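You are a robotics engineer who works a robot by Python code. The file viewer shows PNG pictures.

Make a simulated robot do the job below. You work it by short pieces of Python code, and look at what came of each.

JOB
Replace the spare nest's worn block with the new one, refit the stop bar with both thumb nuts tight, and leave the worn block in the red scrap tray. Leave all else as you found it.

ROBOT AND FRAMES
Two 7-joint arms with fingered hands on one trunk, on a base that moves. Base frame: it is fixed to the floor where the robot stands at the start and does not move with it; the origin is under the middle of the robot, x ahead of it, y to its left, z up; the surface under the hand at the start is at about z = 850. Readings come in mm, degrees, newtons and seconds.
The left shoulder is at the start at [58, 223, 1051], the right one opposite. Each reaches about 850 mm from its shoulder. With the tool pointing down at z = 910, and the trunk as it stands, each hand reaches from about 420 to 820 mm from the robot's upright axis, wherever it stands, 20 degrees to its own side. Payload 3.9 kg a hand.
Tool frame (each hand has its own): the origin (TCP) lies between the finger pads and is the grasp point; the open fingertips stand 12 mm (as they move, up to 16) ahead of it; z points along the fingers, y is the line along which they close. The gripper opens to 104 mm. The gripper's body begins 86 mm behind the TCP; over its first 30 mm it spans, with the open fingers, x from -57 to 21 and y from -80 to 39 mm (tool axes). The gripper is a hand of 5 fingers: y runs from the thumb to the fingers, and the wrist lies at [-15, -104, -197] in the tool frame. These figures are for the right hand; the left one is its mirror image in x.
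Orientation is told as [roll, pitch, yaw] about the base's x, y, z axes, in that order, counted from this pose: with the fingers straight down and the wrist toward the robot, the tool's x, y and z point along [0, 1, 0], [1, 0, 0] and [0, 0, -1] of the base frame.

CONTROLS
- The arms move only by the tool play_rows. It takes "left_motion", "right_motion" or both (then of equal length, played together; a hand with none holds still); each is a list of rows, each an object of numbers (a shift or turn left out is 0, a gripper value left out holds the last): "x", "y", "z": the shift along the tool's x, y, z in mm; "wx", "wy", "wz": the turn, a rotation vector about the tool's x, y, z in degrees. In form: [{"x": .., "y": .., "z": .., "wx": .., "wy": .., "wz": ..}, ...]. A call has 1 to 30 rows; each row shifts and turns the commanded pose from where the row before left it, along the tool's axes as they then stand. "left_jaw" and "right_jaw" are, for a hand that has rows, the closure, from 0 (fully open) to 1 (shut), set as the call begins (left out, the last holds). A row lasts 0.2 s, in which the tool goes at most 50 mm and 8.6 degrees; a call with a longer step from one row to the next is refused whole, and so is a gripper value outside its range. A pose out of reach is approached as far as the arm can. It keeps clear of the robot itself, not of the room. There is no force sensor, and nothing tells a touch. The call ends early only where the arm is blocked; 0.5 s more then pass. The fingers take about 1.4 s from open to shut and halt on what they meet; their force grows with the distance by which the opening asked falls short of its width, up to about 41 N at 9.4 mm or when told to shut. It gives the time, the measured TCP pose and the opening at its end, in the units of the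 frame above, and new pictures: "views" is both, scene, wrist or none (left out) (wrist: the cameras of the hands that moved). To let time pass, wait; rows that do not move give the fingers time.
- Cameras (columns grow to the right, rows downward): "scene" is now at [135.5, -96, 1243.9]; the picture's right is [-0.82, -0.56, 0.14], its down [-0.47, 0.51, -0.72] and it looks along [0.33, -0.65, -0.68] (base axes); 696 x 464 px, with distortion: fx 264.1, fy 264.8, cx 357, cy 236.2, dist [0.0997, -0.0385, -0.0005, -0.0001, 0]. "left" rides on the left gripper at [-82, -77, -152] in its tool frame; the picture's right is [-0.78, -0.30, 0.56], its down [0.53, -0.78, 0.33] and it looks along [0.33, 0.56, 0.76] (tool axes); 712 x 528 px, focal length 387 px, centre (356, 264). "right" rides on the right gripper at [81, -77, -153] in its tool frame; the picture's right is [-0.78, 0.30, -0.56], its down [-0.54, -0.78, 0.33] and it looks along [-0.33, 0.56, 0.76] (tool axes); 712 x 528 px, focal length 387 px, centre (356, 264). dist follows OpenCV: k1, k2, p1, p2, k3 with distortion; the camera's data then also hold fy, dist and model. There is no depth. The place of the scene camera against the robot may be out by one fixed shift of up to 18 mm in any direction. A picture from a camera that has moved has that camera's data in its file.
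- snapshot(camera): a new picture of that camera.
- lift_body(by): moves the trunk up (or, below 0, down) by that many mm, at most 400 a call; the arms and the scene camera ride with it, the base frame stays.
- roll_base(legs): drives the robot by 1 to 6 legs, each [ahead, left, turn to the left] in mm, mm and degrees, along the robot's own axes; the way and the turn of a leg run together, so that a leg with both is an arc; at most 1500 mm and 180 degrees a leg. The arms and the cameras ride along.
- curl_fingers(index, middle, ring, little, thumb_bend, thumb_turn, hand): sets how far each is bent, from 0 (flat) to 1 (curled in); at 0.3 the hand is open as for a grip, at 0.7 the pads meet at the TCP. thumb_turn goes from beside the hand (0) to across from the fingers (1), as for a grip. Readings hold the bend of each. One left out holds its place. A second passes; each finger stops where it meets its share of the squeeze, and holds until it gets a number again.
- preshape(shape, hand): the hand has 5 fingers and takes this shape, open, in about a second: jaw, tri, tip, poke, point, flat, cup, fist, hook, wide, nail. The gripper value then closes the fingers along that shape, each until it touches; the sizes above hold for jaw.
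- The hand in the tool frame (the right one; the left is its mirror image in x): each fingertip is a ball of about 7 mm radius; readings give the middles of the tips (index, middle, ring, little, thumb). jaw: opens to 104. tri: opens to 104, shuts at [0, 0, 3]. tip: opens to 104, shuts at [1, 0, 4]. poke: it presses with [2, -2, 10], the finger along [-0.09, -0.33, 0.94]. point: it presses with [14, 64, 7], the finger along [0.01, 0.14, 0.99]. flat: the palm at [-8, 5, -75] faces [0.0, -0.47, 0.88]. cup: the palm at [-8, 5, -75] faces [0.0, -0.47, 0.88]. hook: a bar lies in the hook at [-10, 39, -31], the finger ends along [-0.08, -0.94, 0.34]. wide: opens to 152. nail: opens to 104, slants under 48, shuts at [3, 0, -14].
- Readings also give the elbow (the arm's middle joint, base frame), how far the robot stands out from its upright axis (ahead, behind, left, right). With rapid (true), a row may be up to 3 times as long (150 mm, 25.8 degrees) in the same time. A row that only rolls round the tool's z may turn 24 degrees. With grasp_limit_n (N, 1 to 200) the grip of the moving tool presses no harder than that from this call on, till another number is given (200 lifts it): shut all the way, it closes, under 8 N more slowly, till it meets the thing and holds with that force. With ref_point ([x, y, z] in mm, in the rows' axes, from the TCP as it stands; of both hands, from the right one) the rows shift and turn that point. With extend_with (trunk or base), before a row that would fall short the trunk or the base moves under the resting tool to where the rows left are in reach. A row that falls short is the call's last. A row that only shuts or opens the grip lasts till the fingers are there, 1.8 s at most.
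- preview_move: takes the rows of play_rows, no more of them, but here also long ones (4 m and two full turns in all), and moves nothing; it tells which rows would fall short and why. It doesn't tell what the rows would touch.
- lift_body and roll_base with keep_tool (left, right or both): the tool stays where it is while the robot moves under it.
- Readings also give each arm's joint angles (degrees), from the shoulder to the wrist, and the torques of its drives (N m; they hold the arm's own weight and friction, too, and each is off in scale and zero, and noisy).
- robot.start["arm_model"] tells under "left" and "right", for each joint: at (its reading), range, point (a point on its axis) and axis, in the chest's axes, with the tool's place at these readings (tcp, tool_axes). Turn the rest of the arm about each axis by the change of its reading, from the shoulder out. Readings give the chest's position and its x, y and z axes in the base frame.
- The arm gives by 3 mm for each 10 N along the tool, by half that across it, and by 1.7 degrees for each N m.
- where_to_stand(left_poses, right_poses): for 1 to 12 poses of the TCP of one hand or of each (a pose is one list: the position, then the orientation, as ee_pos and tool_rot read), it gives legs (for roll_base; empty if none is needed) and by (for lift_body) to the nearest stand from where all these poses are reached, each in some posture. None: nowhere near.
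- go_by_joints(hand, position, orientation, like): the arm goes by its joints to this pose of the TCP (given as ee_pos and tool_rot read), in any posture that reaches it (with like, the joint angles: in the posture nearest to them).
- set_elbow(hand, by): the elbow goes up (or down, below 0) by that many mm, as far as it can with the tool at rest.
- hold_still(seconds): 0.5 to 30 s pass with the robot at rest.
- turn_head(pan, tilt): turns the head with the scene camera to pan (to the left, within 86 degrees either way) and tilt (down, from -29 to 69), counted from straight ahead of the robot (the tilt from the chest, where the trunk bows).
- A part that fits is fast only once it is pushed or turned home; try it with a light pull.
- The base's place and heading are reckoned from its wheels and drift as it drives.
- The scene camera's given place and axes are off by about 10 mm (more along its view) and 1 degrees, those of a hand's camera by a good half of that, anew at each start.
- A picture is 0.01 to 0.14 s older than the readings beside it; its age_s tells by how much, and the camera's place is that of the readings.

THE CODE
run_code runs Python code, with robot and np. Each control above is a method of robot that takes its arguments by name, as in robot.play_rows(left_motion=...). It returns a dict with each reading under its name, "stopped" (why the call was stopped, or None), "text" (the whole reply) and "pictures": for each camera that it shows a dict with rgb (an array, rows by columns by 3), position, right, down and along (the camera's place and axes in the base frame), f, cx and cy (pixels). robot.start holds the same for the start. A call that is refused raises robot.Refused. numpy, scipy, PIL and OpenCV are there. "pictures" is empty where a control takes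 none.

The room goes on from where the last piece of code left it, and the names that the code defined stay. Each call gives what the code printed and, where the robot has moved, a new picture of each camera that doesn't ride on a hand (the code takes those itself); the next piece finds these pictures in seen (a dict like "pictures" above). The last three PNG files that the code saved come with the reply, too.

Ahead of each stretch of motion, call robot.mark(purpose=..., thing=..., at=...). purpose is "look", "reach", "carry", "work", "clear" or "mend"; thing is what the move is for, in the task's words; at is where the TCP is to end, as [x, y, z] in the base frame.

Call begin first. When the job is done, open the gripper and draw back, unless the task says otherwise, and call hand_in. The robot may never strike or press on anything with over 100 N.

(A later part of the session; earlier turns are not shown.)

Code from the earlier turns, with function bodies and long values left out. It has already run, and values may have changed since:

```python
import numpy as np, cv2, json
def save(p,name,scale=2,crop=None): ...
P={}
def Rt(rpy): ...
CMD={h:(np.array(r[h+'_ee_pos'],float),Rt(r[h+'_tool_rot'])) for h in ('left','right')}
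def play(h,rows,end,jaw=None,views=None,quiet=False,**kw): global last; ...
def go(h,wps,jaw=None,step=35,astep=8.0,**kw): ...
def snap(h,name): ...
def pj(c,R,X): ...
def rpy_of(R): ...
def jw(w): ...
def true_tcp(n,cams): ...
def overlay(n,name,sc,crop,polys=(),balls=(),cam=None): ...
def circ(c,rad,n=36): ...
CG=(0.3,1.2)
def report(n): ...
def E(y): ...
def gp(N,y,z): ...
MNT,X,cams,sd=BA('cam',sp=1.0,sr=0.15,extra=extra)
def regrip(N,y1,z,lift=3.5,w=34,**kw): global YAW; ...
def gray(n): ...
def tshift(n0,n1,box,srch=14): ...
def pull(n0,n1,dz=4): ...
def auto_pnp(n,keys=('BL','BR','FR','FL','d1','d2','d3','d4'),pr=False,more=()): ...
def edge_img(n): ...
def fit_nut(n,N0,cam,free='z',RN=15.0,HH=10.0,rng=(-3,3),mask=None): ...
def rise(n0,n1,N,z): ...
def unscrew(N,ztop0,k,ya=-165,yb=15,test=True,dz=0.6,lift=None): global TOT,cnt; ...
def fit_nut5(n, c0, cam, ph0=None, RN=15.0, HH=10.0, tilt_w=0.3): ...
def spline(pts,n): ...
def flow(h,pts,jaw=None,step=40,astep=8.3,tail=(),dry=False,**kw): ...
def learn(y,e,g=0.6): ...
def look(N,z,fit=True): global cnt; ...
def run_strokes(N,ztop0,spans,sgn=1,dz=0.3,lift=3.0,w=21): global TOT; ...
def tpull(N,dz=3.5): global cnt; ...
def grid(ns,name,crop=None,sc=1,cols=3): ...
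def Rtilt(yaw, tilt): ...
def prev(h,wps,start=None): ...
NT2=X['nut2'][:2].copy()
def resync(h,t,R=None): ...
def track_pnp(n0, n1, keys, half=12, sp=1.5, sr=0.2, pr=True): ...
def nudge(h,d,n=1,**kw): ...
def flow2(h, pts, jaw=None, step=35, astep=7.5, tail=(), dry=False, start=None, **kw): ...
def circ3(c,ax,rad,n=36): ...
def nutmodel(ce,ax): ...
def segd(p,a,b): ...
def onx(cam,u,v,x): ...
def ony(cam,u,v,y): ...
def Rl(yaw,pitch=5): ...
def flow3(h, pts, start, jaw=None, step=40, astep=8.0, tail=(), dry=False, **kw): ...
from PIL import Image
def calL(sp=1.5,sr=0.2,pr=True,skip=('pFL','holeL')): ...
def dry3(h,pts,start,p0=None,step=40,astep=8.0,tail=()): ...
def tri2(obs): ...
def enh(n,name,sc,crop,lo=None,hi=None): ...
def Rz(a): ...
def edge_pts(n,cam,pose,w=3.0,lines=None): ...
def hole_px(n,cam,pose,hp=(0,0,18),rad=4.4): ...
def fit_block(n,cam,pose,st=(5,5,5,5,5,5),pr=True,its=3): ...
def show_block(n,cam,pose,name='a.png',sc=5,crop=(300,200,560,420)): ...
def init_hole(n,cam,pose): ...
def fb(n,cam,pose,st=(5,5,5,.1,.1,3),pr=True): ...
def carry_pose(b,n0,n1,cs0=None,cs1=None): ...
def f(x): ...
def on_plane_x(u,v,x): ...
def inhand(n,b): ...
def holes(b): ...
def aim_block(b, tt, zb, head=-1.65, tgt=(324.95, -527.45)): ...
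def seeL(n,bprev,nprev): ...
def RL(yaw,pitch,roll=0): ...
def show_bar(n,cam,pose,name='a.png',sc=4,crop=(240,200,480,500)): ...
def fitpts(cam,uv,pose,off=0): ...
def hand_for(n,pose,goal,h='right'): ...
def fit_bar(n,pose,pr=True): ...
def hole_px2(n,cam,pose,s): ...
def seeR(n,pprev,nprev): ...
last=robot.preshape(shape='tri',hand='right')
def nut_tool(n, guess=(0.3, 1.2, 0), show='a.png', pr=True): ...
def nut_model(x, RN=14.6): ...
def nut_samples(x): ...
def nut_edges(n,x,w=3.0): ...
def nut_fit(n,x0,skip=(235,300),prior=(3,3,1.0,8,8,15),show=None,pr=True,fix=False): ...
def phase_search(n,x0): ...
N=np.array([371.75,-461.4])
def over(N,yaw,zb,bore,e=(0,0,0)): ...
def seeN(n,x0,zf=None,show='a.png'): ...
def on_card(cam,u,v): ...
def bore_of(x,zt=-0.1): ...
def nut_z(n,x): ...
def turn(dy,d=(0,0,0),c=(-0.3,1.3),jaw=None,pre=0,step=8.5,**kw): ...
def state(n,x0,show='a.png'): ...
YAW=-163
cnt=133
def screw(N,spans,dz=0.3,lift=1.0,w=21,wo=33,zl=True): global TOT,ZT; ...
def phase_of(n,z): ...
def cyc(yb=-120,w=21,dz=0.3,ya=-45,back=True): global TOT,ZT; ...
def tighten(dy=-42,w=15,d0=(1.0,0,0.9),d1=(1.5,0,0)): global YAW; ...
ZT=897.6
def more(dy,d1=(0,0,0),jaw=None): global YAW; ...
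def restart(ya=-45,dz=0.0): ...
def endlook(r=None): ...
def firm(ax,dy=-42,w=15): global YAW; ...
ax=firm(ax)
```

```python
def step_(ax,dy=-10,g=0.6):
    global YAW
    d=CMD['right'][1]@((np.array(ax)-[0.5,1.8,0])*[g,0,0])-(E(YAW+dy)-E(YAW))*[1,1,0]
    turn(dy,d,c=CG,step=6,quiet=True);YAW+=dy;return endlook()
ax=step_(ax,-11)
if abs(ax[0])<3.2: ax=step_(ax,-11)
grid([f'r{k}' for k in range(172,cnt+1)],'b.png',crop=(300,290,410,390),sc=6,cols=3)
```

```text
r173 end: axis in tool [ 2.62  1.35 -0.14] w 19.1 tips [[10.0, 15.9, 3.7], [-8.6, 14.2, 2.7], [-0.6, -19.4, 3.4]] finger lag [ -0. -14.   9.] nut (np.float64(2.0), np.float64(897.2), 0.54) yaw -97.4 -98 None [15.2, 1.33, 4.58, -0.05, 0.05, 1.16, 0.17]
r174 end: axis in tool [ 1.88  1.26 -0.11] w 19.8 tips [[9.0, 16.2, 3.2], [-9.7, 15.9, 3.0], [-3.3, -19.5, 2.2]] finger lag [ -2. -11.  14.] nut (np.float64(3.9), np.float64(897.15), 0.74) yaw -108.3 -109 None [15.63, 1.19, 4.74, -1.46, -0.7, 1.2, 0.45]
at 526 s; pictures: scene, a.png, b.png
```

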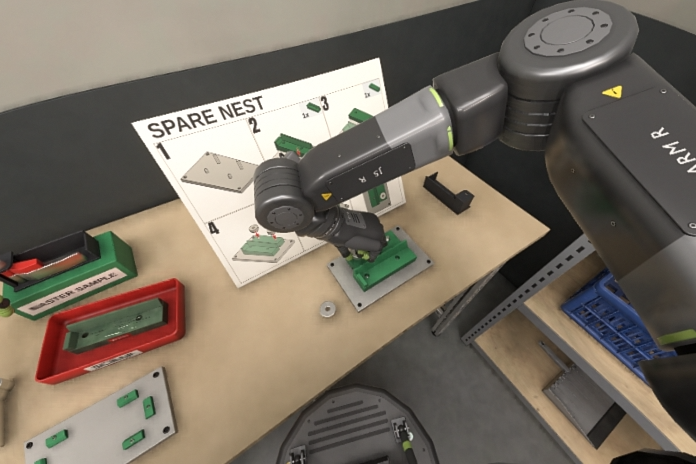

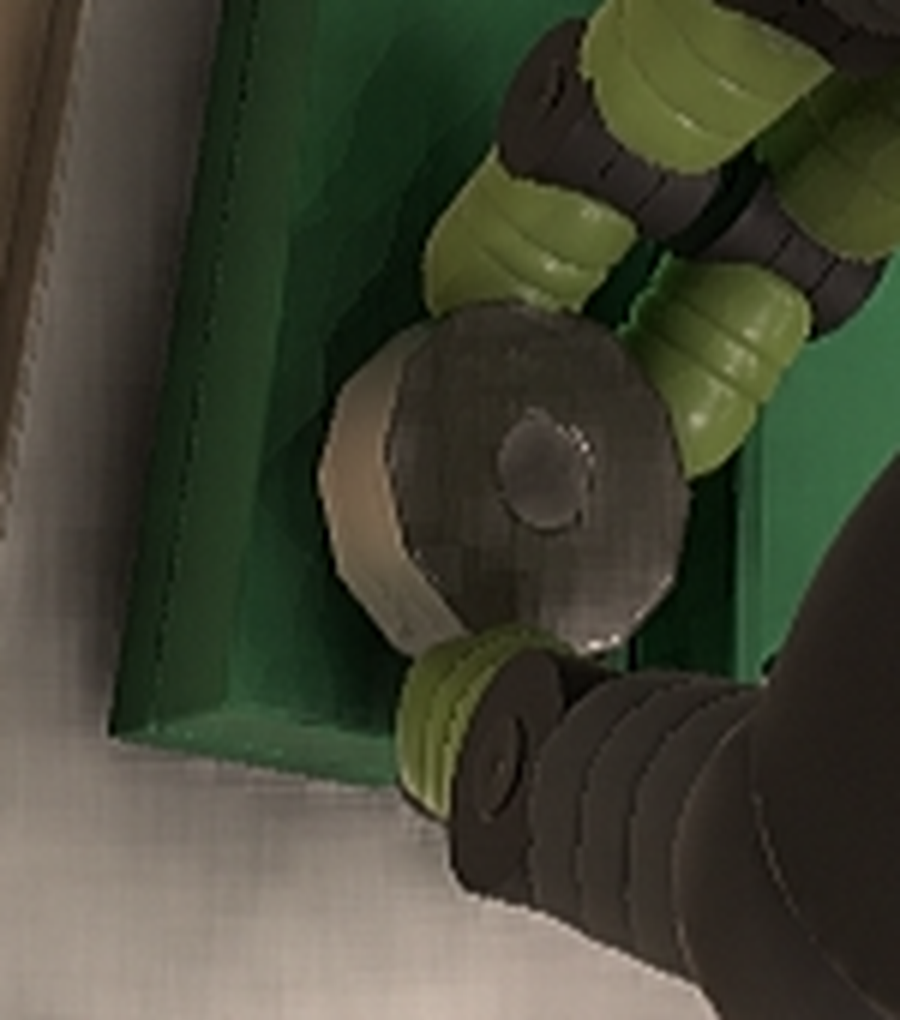

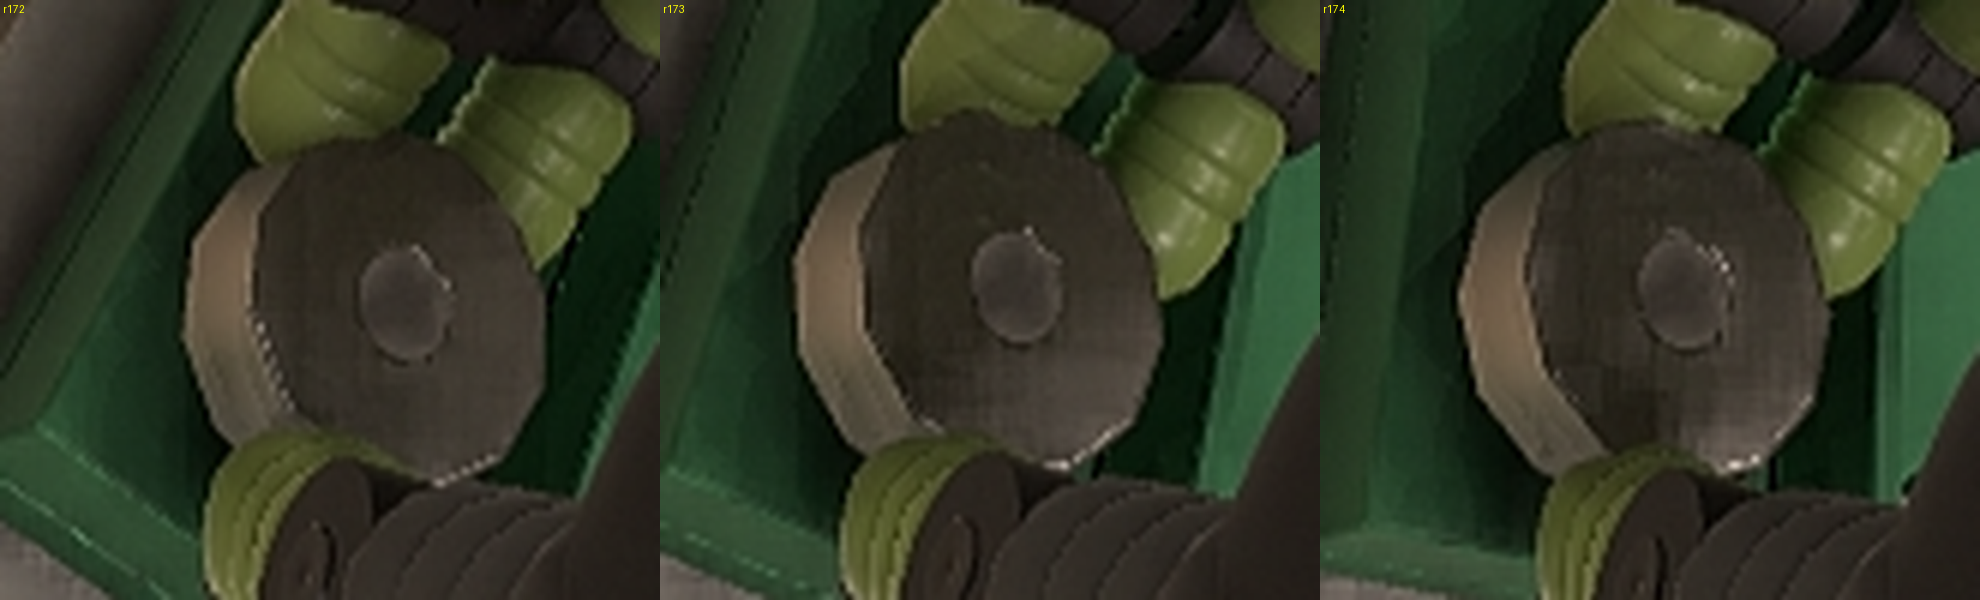

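```python
import linecache
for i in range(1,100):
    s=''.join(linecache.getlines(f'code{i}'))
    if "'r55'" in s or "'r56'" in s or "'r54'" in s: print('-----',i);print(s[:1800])
for k in list(range(11,24))+[53,54,55,56,57,58]:
    n=f'r{k}'
    if n in P:
        t,R,u=auto_pnp(n);print(n,t.round(1),rpy_of(R).round(1),P[n]['rpy'],P[n]['tips'][[0,1,4]].tolist())
```

```text
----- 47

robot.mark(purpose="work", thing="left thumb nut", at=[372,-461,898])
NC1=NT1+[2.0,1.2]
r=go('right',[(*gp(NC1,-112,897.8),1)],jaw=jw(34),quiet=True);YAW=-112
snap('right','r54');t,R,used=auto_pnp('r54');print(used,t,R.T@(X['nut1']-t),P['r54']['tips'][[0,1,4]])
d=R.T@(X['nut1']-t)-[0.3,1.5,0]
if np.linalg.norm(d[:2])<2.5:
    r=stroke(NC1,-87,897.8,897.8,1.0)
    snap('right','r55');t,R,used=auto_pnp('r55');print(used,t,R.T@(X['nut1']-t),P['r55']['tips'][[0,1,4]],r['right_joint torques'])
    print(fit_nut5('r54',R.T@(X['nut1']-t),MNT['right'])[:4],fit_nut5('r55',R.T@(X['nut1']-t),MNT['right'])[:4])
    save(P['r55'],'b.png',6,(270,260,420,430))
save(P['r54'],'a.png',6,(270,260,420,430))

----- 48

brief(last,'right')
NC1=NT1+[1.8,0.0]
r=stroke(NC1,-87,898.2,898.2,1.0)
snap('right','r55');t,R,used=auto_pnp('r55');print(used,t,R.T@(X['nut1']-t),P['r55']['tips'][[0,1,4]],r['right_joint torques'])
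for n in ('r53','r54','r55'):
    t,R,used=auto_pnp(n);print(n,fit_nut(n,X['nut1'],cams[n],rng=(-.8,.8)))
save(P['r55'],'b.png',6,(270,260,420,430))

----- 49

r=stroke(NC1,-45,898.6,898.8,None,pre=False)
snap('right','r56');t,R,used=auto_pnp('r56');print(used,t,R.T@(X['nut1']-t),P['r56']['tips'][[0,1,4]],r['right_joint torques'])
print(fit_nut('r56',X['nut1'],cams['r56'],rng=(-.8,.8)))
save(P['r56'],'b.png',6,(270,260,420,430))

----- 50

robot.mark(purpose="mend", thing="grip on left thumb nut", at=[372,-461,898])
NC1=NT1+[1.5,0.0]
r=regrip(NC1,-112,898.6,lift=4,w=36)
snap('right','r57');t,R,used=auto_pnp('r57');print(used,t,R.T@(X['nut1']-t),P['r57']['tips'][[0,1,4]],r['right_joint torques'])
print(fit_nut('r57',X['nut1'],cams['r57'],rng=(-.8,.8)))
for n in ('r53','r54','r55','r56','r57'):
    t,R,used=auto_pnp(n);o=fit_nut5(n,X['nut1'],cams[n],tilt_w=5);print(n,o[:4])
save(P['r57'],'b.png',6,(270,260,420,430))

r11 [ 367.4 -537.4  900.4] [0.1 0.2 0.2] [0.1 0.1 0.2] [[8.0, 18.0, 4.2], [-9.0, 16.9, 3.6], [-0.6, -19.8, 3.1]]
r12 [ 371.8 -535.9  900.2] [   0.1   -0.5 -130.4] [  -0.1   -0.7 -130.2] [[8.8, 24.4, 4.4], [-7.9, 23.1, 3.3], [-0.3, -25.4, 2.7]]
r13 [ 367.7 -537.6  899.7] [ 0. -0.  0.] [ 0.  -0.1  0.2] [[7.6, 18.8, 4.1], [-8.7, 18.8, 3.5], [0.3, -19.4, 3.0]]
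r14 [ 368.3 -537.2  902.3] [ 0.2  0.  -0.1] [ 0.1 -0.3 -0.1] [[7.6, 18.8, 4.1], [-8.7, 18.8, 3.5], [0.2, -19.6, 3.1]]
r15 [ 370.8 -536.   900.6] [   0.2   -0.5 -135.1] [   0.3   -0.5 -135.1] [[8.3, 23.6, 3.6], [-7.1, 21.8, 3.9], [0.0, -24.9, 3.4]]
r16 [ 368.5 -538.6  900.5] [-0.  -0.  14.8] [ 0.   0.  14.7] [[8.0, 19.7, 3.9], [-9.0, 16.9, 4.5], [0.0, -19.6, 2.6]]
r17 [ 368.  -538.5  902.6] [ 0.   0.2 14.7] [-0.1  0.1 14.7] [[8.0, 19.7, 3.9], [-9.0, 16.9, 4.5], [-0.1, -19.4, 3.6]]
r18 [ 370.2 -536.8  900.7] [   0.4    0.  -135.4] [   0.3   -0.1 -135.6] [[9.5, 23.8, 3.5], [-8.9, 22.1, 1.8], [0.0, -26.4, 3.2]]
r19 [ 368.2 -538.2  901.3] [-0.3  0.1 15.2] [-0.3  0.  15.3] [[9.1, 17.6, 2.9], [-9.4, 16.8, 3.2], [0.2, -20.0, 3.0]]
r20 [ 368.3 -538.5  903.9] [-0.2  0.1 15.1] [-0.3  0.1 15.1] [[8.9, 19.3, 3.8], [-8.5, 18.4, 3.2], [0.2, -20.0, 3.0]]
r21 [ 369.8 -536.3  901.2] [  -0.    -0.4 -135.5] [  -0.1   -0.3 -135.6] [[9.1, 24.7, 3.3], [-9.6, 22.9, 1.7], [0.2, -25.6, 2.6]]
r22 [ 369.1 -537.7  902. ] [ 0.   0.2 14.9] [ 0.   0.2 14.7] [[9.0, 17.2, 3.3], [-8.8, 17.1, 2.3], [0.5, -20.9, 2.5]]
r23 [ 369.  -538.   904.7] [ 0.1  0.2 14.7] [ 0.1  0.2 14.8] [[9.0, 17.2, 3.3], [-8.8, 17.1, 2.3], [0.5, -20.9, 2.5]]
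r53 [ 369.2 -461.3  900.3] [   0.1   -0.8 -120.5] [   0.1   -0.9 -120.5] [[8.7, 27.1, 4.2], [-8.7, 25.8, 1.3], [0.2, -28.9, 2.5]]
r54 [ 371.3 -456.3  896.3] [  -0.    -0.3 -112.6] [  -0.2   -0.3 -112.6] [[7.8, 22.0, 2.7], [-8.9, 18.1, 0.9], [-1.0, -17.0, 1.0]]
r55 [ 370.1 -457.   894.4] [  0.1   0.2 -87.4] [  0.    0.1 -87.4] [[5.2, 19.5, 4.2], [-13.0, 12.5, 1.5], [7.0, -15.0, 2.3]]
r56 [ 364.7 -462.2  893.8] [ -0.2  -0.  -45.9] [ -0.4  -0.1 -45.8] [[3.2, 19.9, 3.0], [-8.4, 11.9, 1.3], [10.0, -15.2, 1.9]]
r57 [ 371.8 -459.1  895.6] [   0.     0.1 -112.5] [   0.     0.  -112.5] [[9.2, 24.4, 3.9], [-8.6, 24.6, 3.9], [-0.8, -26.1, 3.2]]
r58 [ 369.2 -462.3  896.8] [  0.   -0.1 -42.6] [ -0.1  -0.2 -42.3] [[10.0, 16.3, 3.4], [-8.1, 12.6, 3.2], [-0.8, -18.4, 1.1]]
at 526 s; pictures: none, as the robot has not moved
```

```python
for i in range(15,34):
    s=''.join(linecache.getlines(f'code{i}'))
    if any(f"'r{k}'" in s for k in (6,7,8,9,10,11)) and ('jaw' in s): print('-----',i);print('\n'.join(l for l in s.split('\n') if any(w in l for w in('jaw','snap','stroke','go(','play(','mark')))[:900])
N_=N.copy();N=NT2.copy()
for k in range(5,13):
    n=f'r{k}';t,R,u=auto_pnp(n);print(n,t.round(1),rpy_of(R).round(1),P[n]['tips'][[0,1,4]].tolist(),phase_of(n,897.8) if np.linalg.norm(t[:2]-NT2)<8 and t[2]<915 else '')
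N=N_
for n in ('r53','r54','r55','r56','r57','r58','r165','r167','r169','r170','r172','r173','r174'):
    t,R=true_tcp(n,cams);g=R.T@(np.r_[N,897.6]-t);out=[]
    for ph in range(0,30,3):
        x0=np.array([g[0],g[1],g[2],0,1.5,ph]);x,(an,res)=nut_fit(n,x0,pr=False,prior=(1,1,1,1.5,1.5,0.01));out.append((round((rpy_of(R)[2]+90-ph)%30),round(float(np.mean(np.minimum(res**2,1.0))),2)))
    print(n,sorted(out))
```

```text
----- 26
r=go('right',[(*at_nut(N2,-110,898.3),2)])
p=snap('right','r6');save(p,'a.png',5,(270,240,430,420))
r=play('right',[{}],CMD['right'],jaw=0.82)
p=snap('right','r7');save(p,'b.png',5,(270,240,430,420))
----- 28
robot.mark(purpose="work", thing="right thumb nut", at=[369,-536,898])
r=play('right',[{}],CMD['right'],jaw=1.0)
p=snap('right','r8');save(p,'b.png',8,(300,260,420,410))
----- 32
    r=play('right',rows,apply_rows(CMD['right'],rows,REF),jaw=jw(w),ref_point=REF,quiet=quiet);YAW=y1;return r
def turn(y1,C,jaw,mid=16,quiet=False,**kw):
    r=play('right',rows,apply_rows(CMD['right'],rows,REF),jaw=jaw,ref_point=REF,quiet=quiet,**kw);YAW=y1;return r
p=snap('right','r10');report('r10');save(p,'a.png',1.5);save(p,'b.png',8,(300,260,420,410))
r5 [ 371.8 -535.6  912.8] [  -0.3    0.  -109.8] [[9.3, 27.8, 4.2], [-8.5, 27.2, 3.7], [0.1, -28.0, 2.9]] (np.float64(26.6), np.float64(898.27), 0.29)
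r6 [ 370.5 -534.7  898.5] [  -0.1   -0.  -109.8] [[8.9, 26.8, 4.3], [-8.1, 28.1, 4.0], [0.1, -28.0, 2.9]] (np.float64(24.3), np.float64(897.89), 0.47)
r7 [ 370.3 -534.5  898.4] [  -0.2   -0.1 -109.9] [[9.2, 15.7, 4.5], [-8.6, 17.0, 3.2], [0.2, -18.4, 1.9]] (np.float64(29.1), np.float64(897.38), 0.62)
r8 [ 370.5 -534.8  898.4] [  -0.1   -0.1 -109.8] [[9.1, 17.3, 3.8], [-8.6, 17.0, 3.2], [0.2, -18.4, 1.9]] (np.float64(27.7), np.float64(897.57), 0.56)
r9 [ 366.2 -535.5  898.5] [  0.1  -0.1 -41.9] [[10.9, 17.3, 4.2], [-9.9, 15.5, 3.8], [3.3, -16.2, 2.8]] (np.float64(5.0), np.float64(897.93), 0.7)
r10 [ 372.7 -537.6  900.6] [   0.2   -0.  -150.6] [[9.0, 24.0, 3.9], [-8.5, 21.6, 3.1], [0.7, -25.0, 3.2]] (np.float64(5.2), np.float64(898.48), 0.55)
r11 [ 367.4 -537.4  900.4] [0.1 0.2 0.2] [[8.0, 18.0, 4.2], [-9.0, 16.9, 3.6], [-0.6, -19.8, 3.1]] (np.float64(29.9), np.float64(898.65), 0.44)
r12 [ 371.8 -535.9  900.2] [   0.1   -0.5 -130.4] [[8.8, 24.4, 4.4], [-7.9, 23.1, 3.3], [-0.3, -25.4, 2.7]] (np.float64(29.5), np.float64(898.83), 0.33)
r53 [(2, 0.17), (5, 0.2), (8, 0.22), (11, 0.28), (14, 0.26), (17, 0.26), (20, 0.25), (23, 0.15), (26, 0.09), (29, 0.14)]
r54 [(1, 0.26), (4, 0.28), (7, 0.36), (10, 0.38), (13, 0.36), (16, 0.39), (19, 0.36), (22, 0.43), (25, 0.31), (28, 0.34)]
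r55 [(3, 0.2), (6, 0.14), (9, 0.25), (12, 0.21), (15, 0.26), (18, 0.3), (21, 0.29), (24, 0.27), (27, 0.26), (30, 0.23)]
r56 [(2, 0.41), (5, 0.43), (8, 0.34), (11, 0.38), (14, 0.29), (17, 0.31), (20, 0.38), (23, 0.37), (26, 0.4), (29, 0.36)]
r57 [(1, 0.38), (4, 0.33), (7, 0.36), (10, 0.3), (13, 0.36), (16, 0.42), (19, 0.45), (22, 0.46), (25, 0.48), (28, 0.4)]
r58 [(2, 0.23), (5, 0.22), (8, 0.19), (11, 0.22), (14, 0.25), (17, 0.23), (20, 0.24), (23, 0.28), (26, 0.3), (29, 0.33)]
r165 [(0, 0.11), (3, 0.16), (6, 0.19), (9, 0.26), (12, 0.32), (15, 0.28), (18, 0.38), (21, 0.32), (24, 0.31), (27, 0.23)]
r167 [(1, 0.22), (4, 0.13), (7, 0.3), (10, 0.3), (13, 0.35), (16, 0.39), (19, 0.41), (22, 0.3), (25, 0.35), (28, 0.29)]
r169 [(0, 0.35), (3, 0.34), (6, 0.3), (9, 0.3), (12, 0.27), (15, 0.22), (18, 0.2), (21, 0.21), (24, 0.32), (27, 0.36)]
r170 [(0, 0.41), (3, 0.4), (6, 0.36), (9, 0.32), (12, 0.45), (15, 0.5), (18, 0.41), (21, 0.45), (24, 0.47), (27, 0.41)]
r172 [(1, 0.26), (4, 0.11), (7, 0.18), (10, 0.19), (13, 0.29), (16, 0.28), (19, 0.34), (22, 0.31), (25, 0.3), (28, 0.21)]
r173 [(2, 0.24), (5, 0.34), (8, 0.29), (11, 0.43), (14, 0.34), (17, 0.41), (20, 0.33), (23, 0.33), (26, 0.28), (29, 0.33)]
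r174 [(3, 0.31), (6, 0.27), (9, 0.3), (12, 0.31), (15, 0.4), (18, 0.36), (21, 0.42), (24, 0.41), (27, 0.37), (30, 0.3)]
at 526 s; pictures: none, as the robot has not moved
```

```python
ims=[]
for n in ('r169','r172','r55'):
    u,v=pj(*cams[n],np.r_[N,897.5])[0];u,v=int(round(u)),int(round(v));enh(n,'t.png',8,(u-42,v-40,u+38,v+44),10,140);ims.append(Image.open('t.png').copy())
G=Image.new('RGB',(640*3,672))
for k,i in enumerate(ims): G.paste(i,(k*640,0))
G.save('a.png')
ims=[]
for n in ('r164','r166','r168','r171'):
    u,v=pj(*cams[n],np.r_[N,897.5])[0];u,v=int(round(u)),int(round(v));enh(n,'t.png',8,(u-42,v-40,u+38,v+44),10,140);ims.append(Image.open('t.png').copy())
G=Image.new('RGB',(640*2,672*2))
for k,i in enumerate(ims): G.paste(i,(k%2*640,k//2*672))
G.save('b.png')
```

```text
at 526 s; pictures: a.png, t.png, b.png
```

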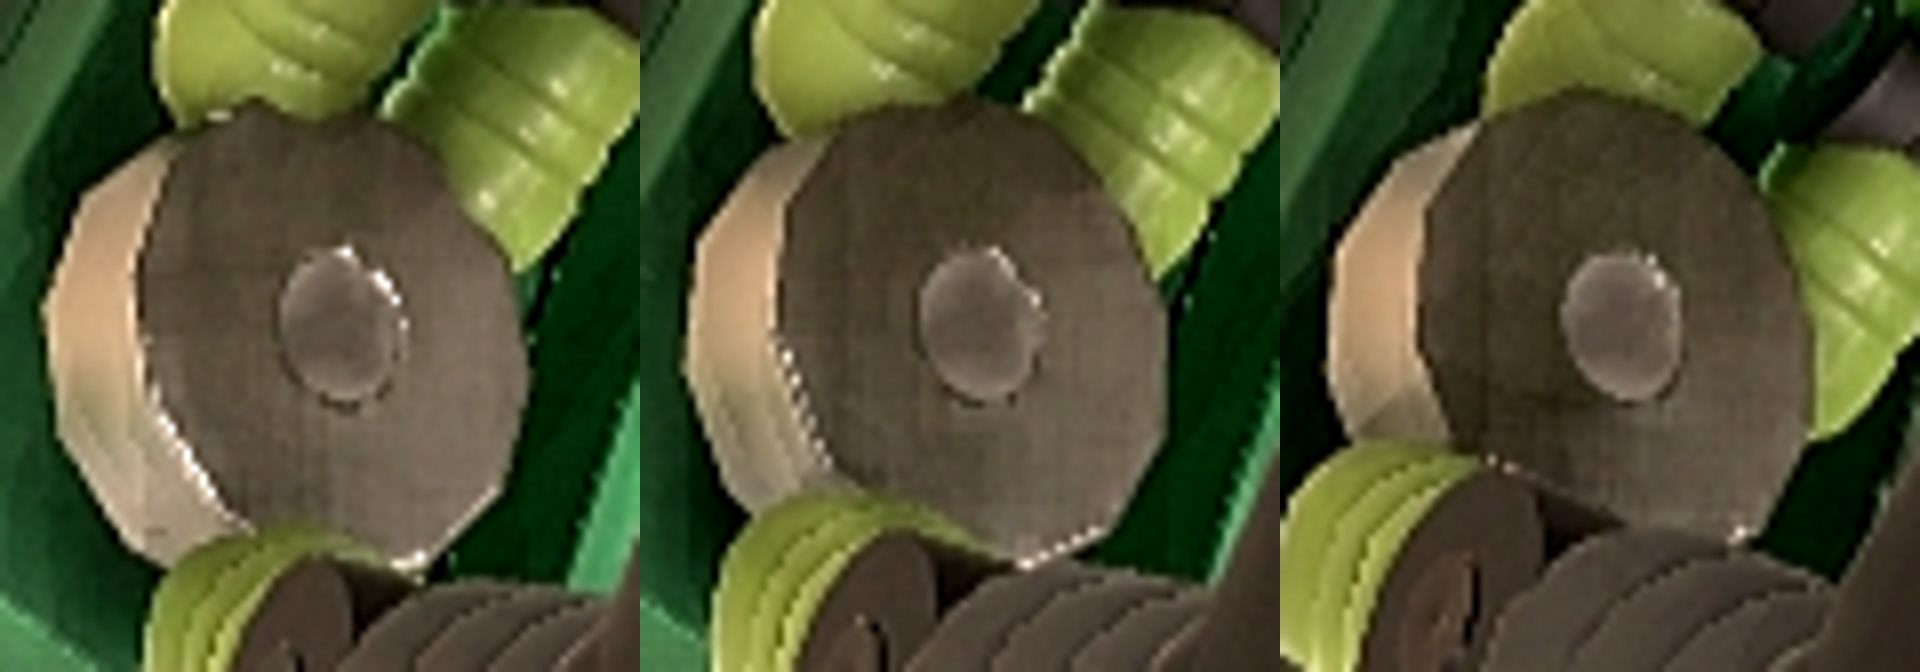

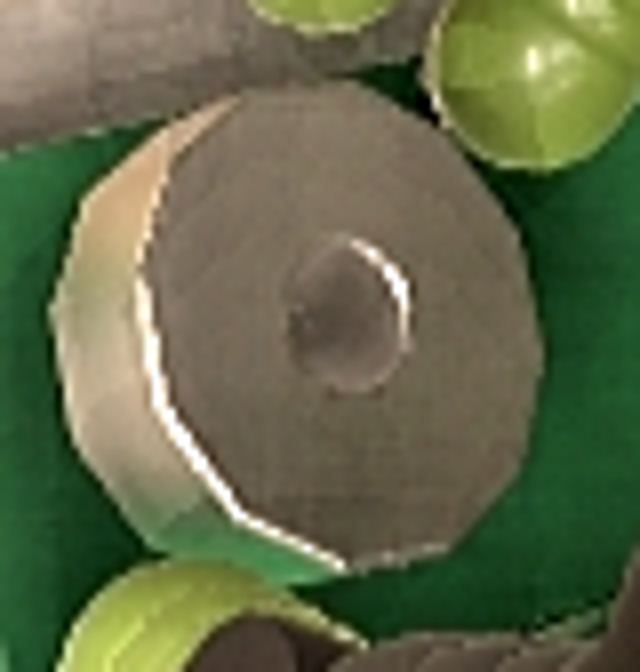

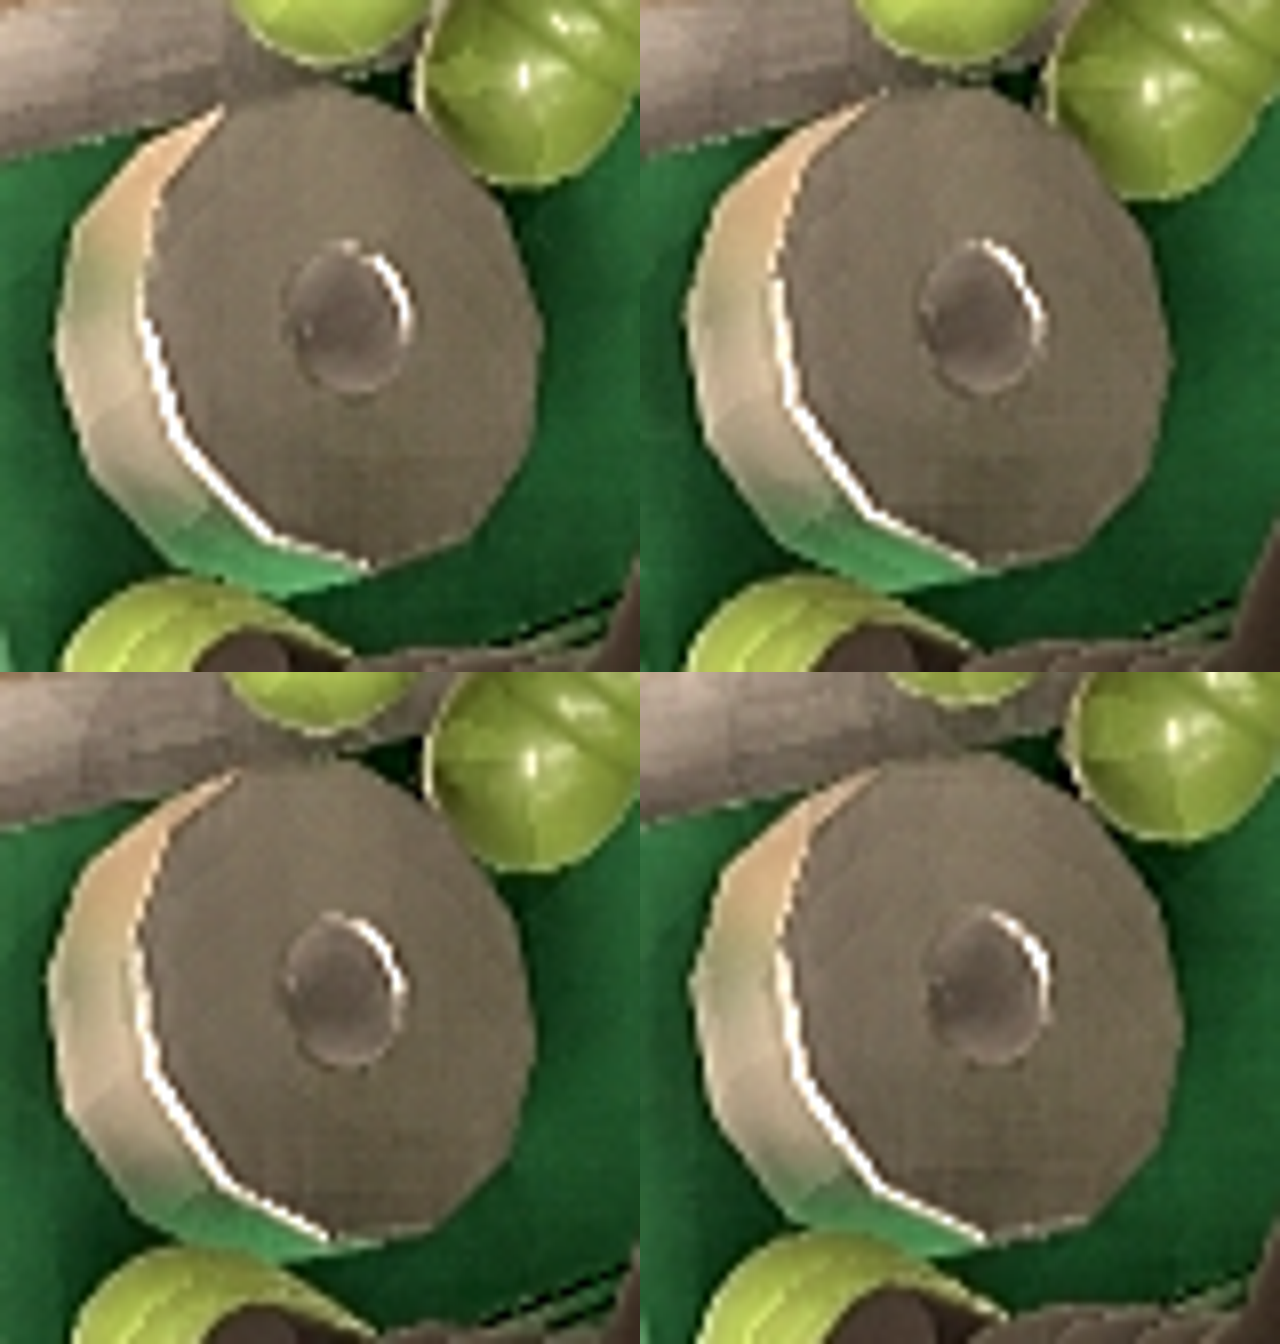

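```python
ZT=897.5
ax=restart(dz=-1.8)
d0=np.array(ax)-[0.6,1.4,-2.0];print(d0)
nudge('right',CMD['right'][1]@d0,1,jaw=1.0,quiet=True)
d=-(E(YAW-21)-E(YAW))*[1,1,0];turn(-21,d,c=CG,step=7,quiet=True);YAW-=21
ax=endlook()
```

```text
r175 start: axis in tool [-0.41  1.25 -0.93] nut (np.float64(4.0), np.float64(897.8), 0.29) err [-1.67 -1.79  3.34] [[9.3, 24.1, 3.0], [-8.7, 24.5, 3.8], [0.4, -23.7, 2.8]]
[-1.01 -0.15  1.07]
r176 end: axis in tool [-0.71  3.48 -3.35] w 13.9 tips [[14.7, 10.9, 1.8], [-10.9, 18.5, 3.9], [-7.9, -13.7, 0.9]] finger lag [37. -7. 23.] nut (np.float64(1.4), np.float64(897.77), 0.61) yaw -65.0 -66 None [14.64, 2.45, 3.03, 0.08, 1.0, 2.61, 0.05]
at 531 s; pictures: scene, b.png, a.png
```

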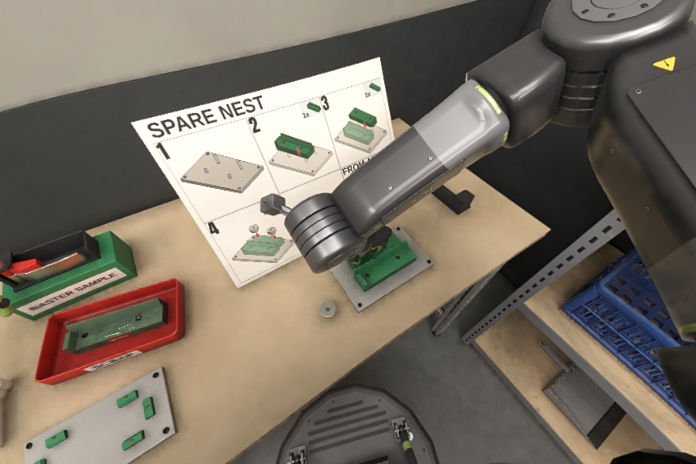

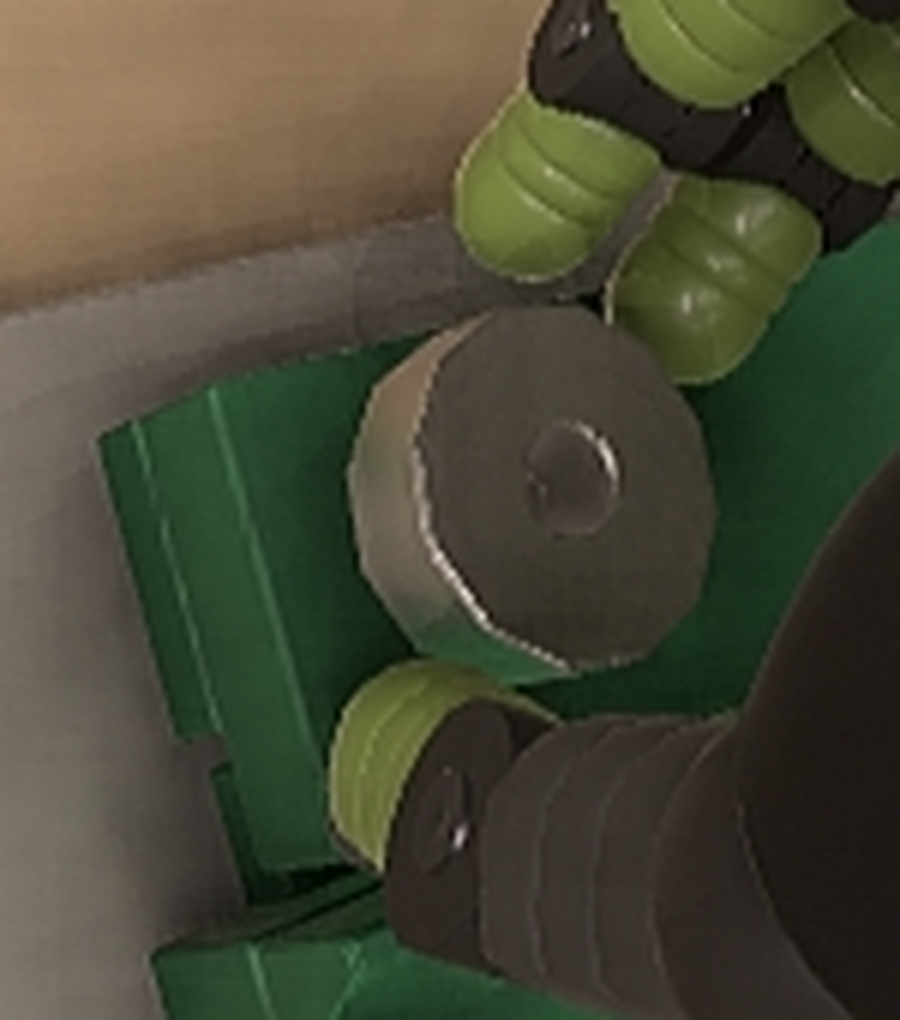

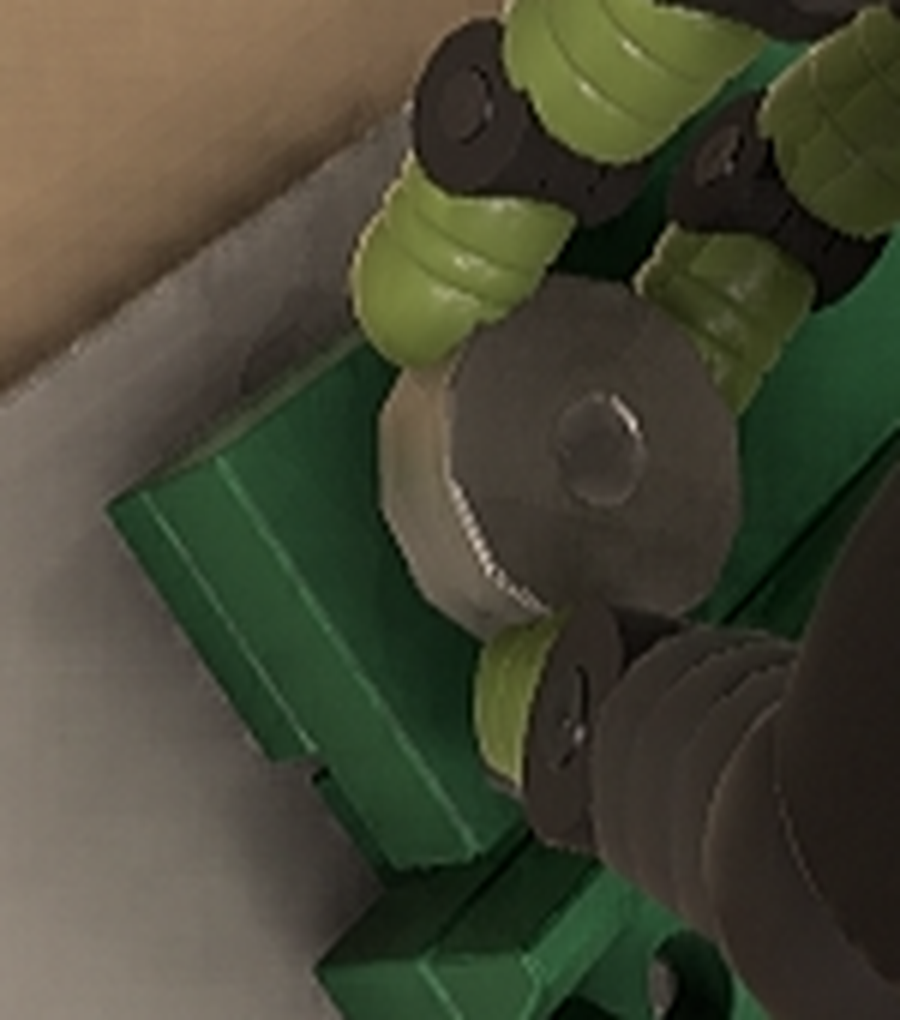

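```python
d=-(E(YAW-14)-E(YAW))*[1,1,0];turn(-14,d,c=CG,step=7,quiet=True);YAW-=14
ax=endlook()
```

```text
r177 end: axis in tool [ 9.63  3.6  -3.29] w 12.8 tips [[9.4, 18.7, 4.3], [-9.6, -2.0, -4.7], [-2.6, -10.7, 1.2]] finger lag [-28. -47.  41.] nut (np.float64(4.7), np.float64(897.47), 0.63) yaw -79.6 -80 None [18.61, -0.06, 7.68, -4.6, -3.61, 0.2, 0.56]
at 532 s; pictures: scene, a.png
```

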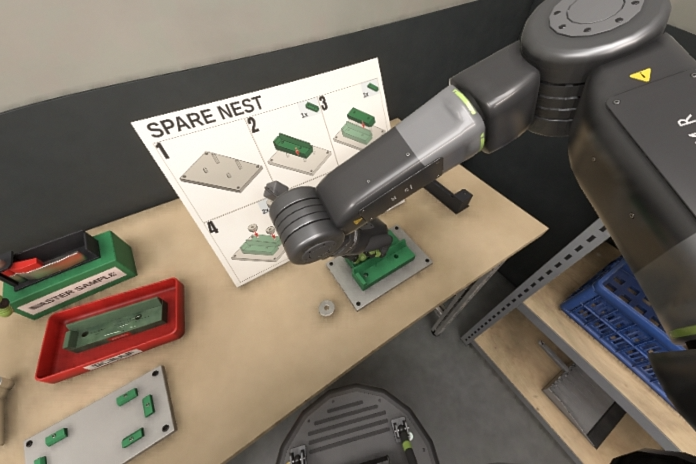

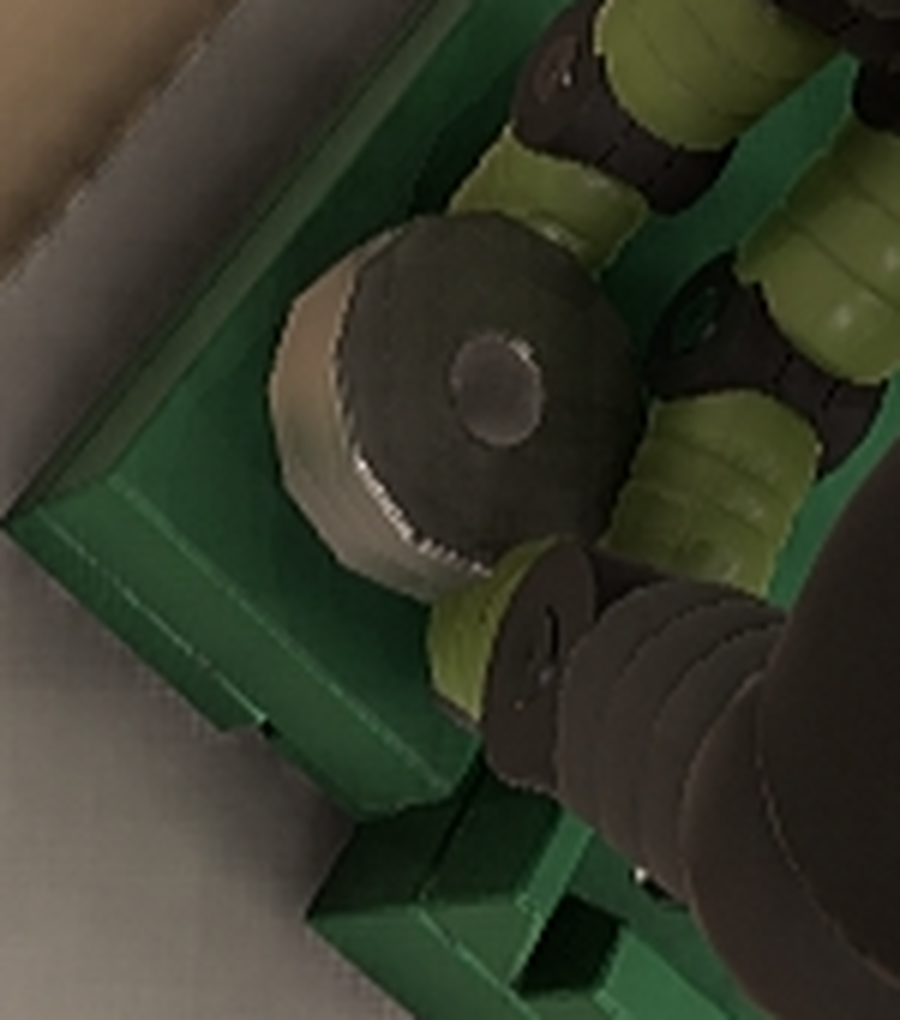

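```python
robot.mark(purpose='clear',thing='left thumb nut',at=[370,-458,915])
r=play('right',[{}],CMD['right'],jaw=jw(38),quiet=True)
p,R_=CMD['right'];r=go('right',[(p+[0,0,12],Rt([0,0,-76]),1),(p+[-2,2,22],Rt([0,0,-68]),1)],quiet=True)
n,t,R,c,ph,sc,used=look(N,ZT,False);print(n,t,t-CMD['right'][0],phase_of(n,ZT),used)
save(P[n],'b.png',3,(150,180,520,528))
robot.mark(purpose='reach',thing='right thumb nut',at=[316.9,-357.5,866.3])
r=flow('right',[[345,-415,915,-42],[319,-357,888,-15]],jaw=jw(40),step=34)
cnt+=1;n=f'r{cnt}';snap('right',n);report(n);t,R,used=auto_pnp(n);print(used,t-CMD['right'][0])
cam=cams[n]
c,ph,sc=fit_nut(n,[316.9,-357.8,866.0],cam,free='xy',rng=(-4,4));print(c,ph,sc,'in tool',R.T@(c-t))
overlay(n,'a.png',2,(0,0,712,528),polys=[circ(c,15),circ(c,4.1)],cam=cam)
```

```text
r178 [ 368.49 -458.91  917.77] [-1.01 -1.8   3.61] (np.float64(0.2), np.float64(897.58), 0.18) ['BL', 'd1', 'd2', 'd3', 'd4']
t 537.0 right pos [ 316.1 -360.5  891.3] rot [ -0.4   0.2 -14.8] w 41.0 | err [-2.9 -3.5  3.3] [-0.34  0.3   0.2 ] stopped None
    q [ 103.2    9.7 -119.9  135.8 -134.7   83.9  -51.7] elbow [ 258.3 -613.  1228.2]
  cam-cmd [-3.83 -3.38  4.29] rpy [ -0.33   0.13 -14.83] tips [[9.9, 27.7, 3.8], [-7.6, 27.9, 3.4], [-0.3, -29.5, 2.8]]
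['d3', 'd4'] [-3.7  -3.19  3.87]
[ 317.12 -357.53  866.  ] 20.403741999631606 790.1937716776529 in tool [ 3.18  1.15 25.85]
at 537 s; pictures: scene, b.png, a.png
```

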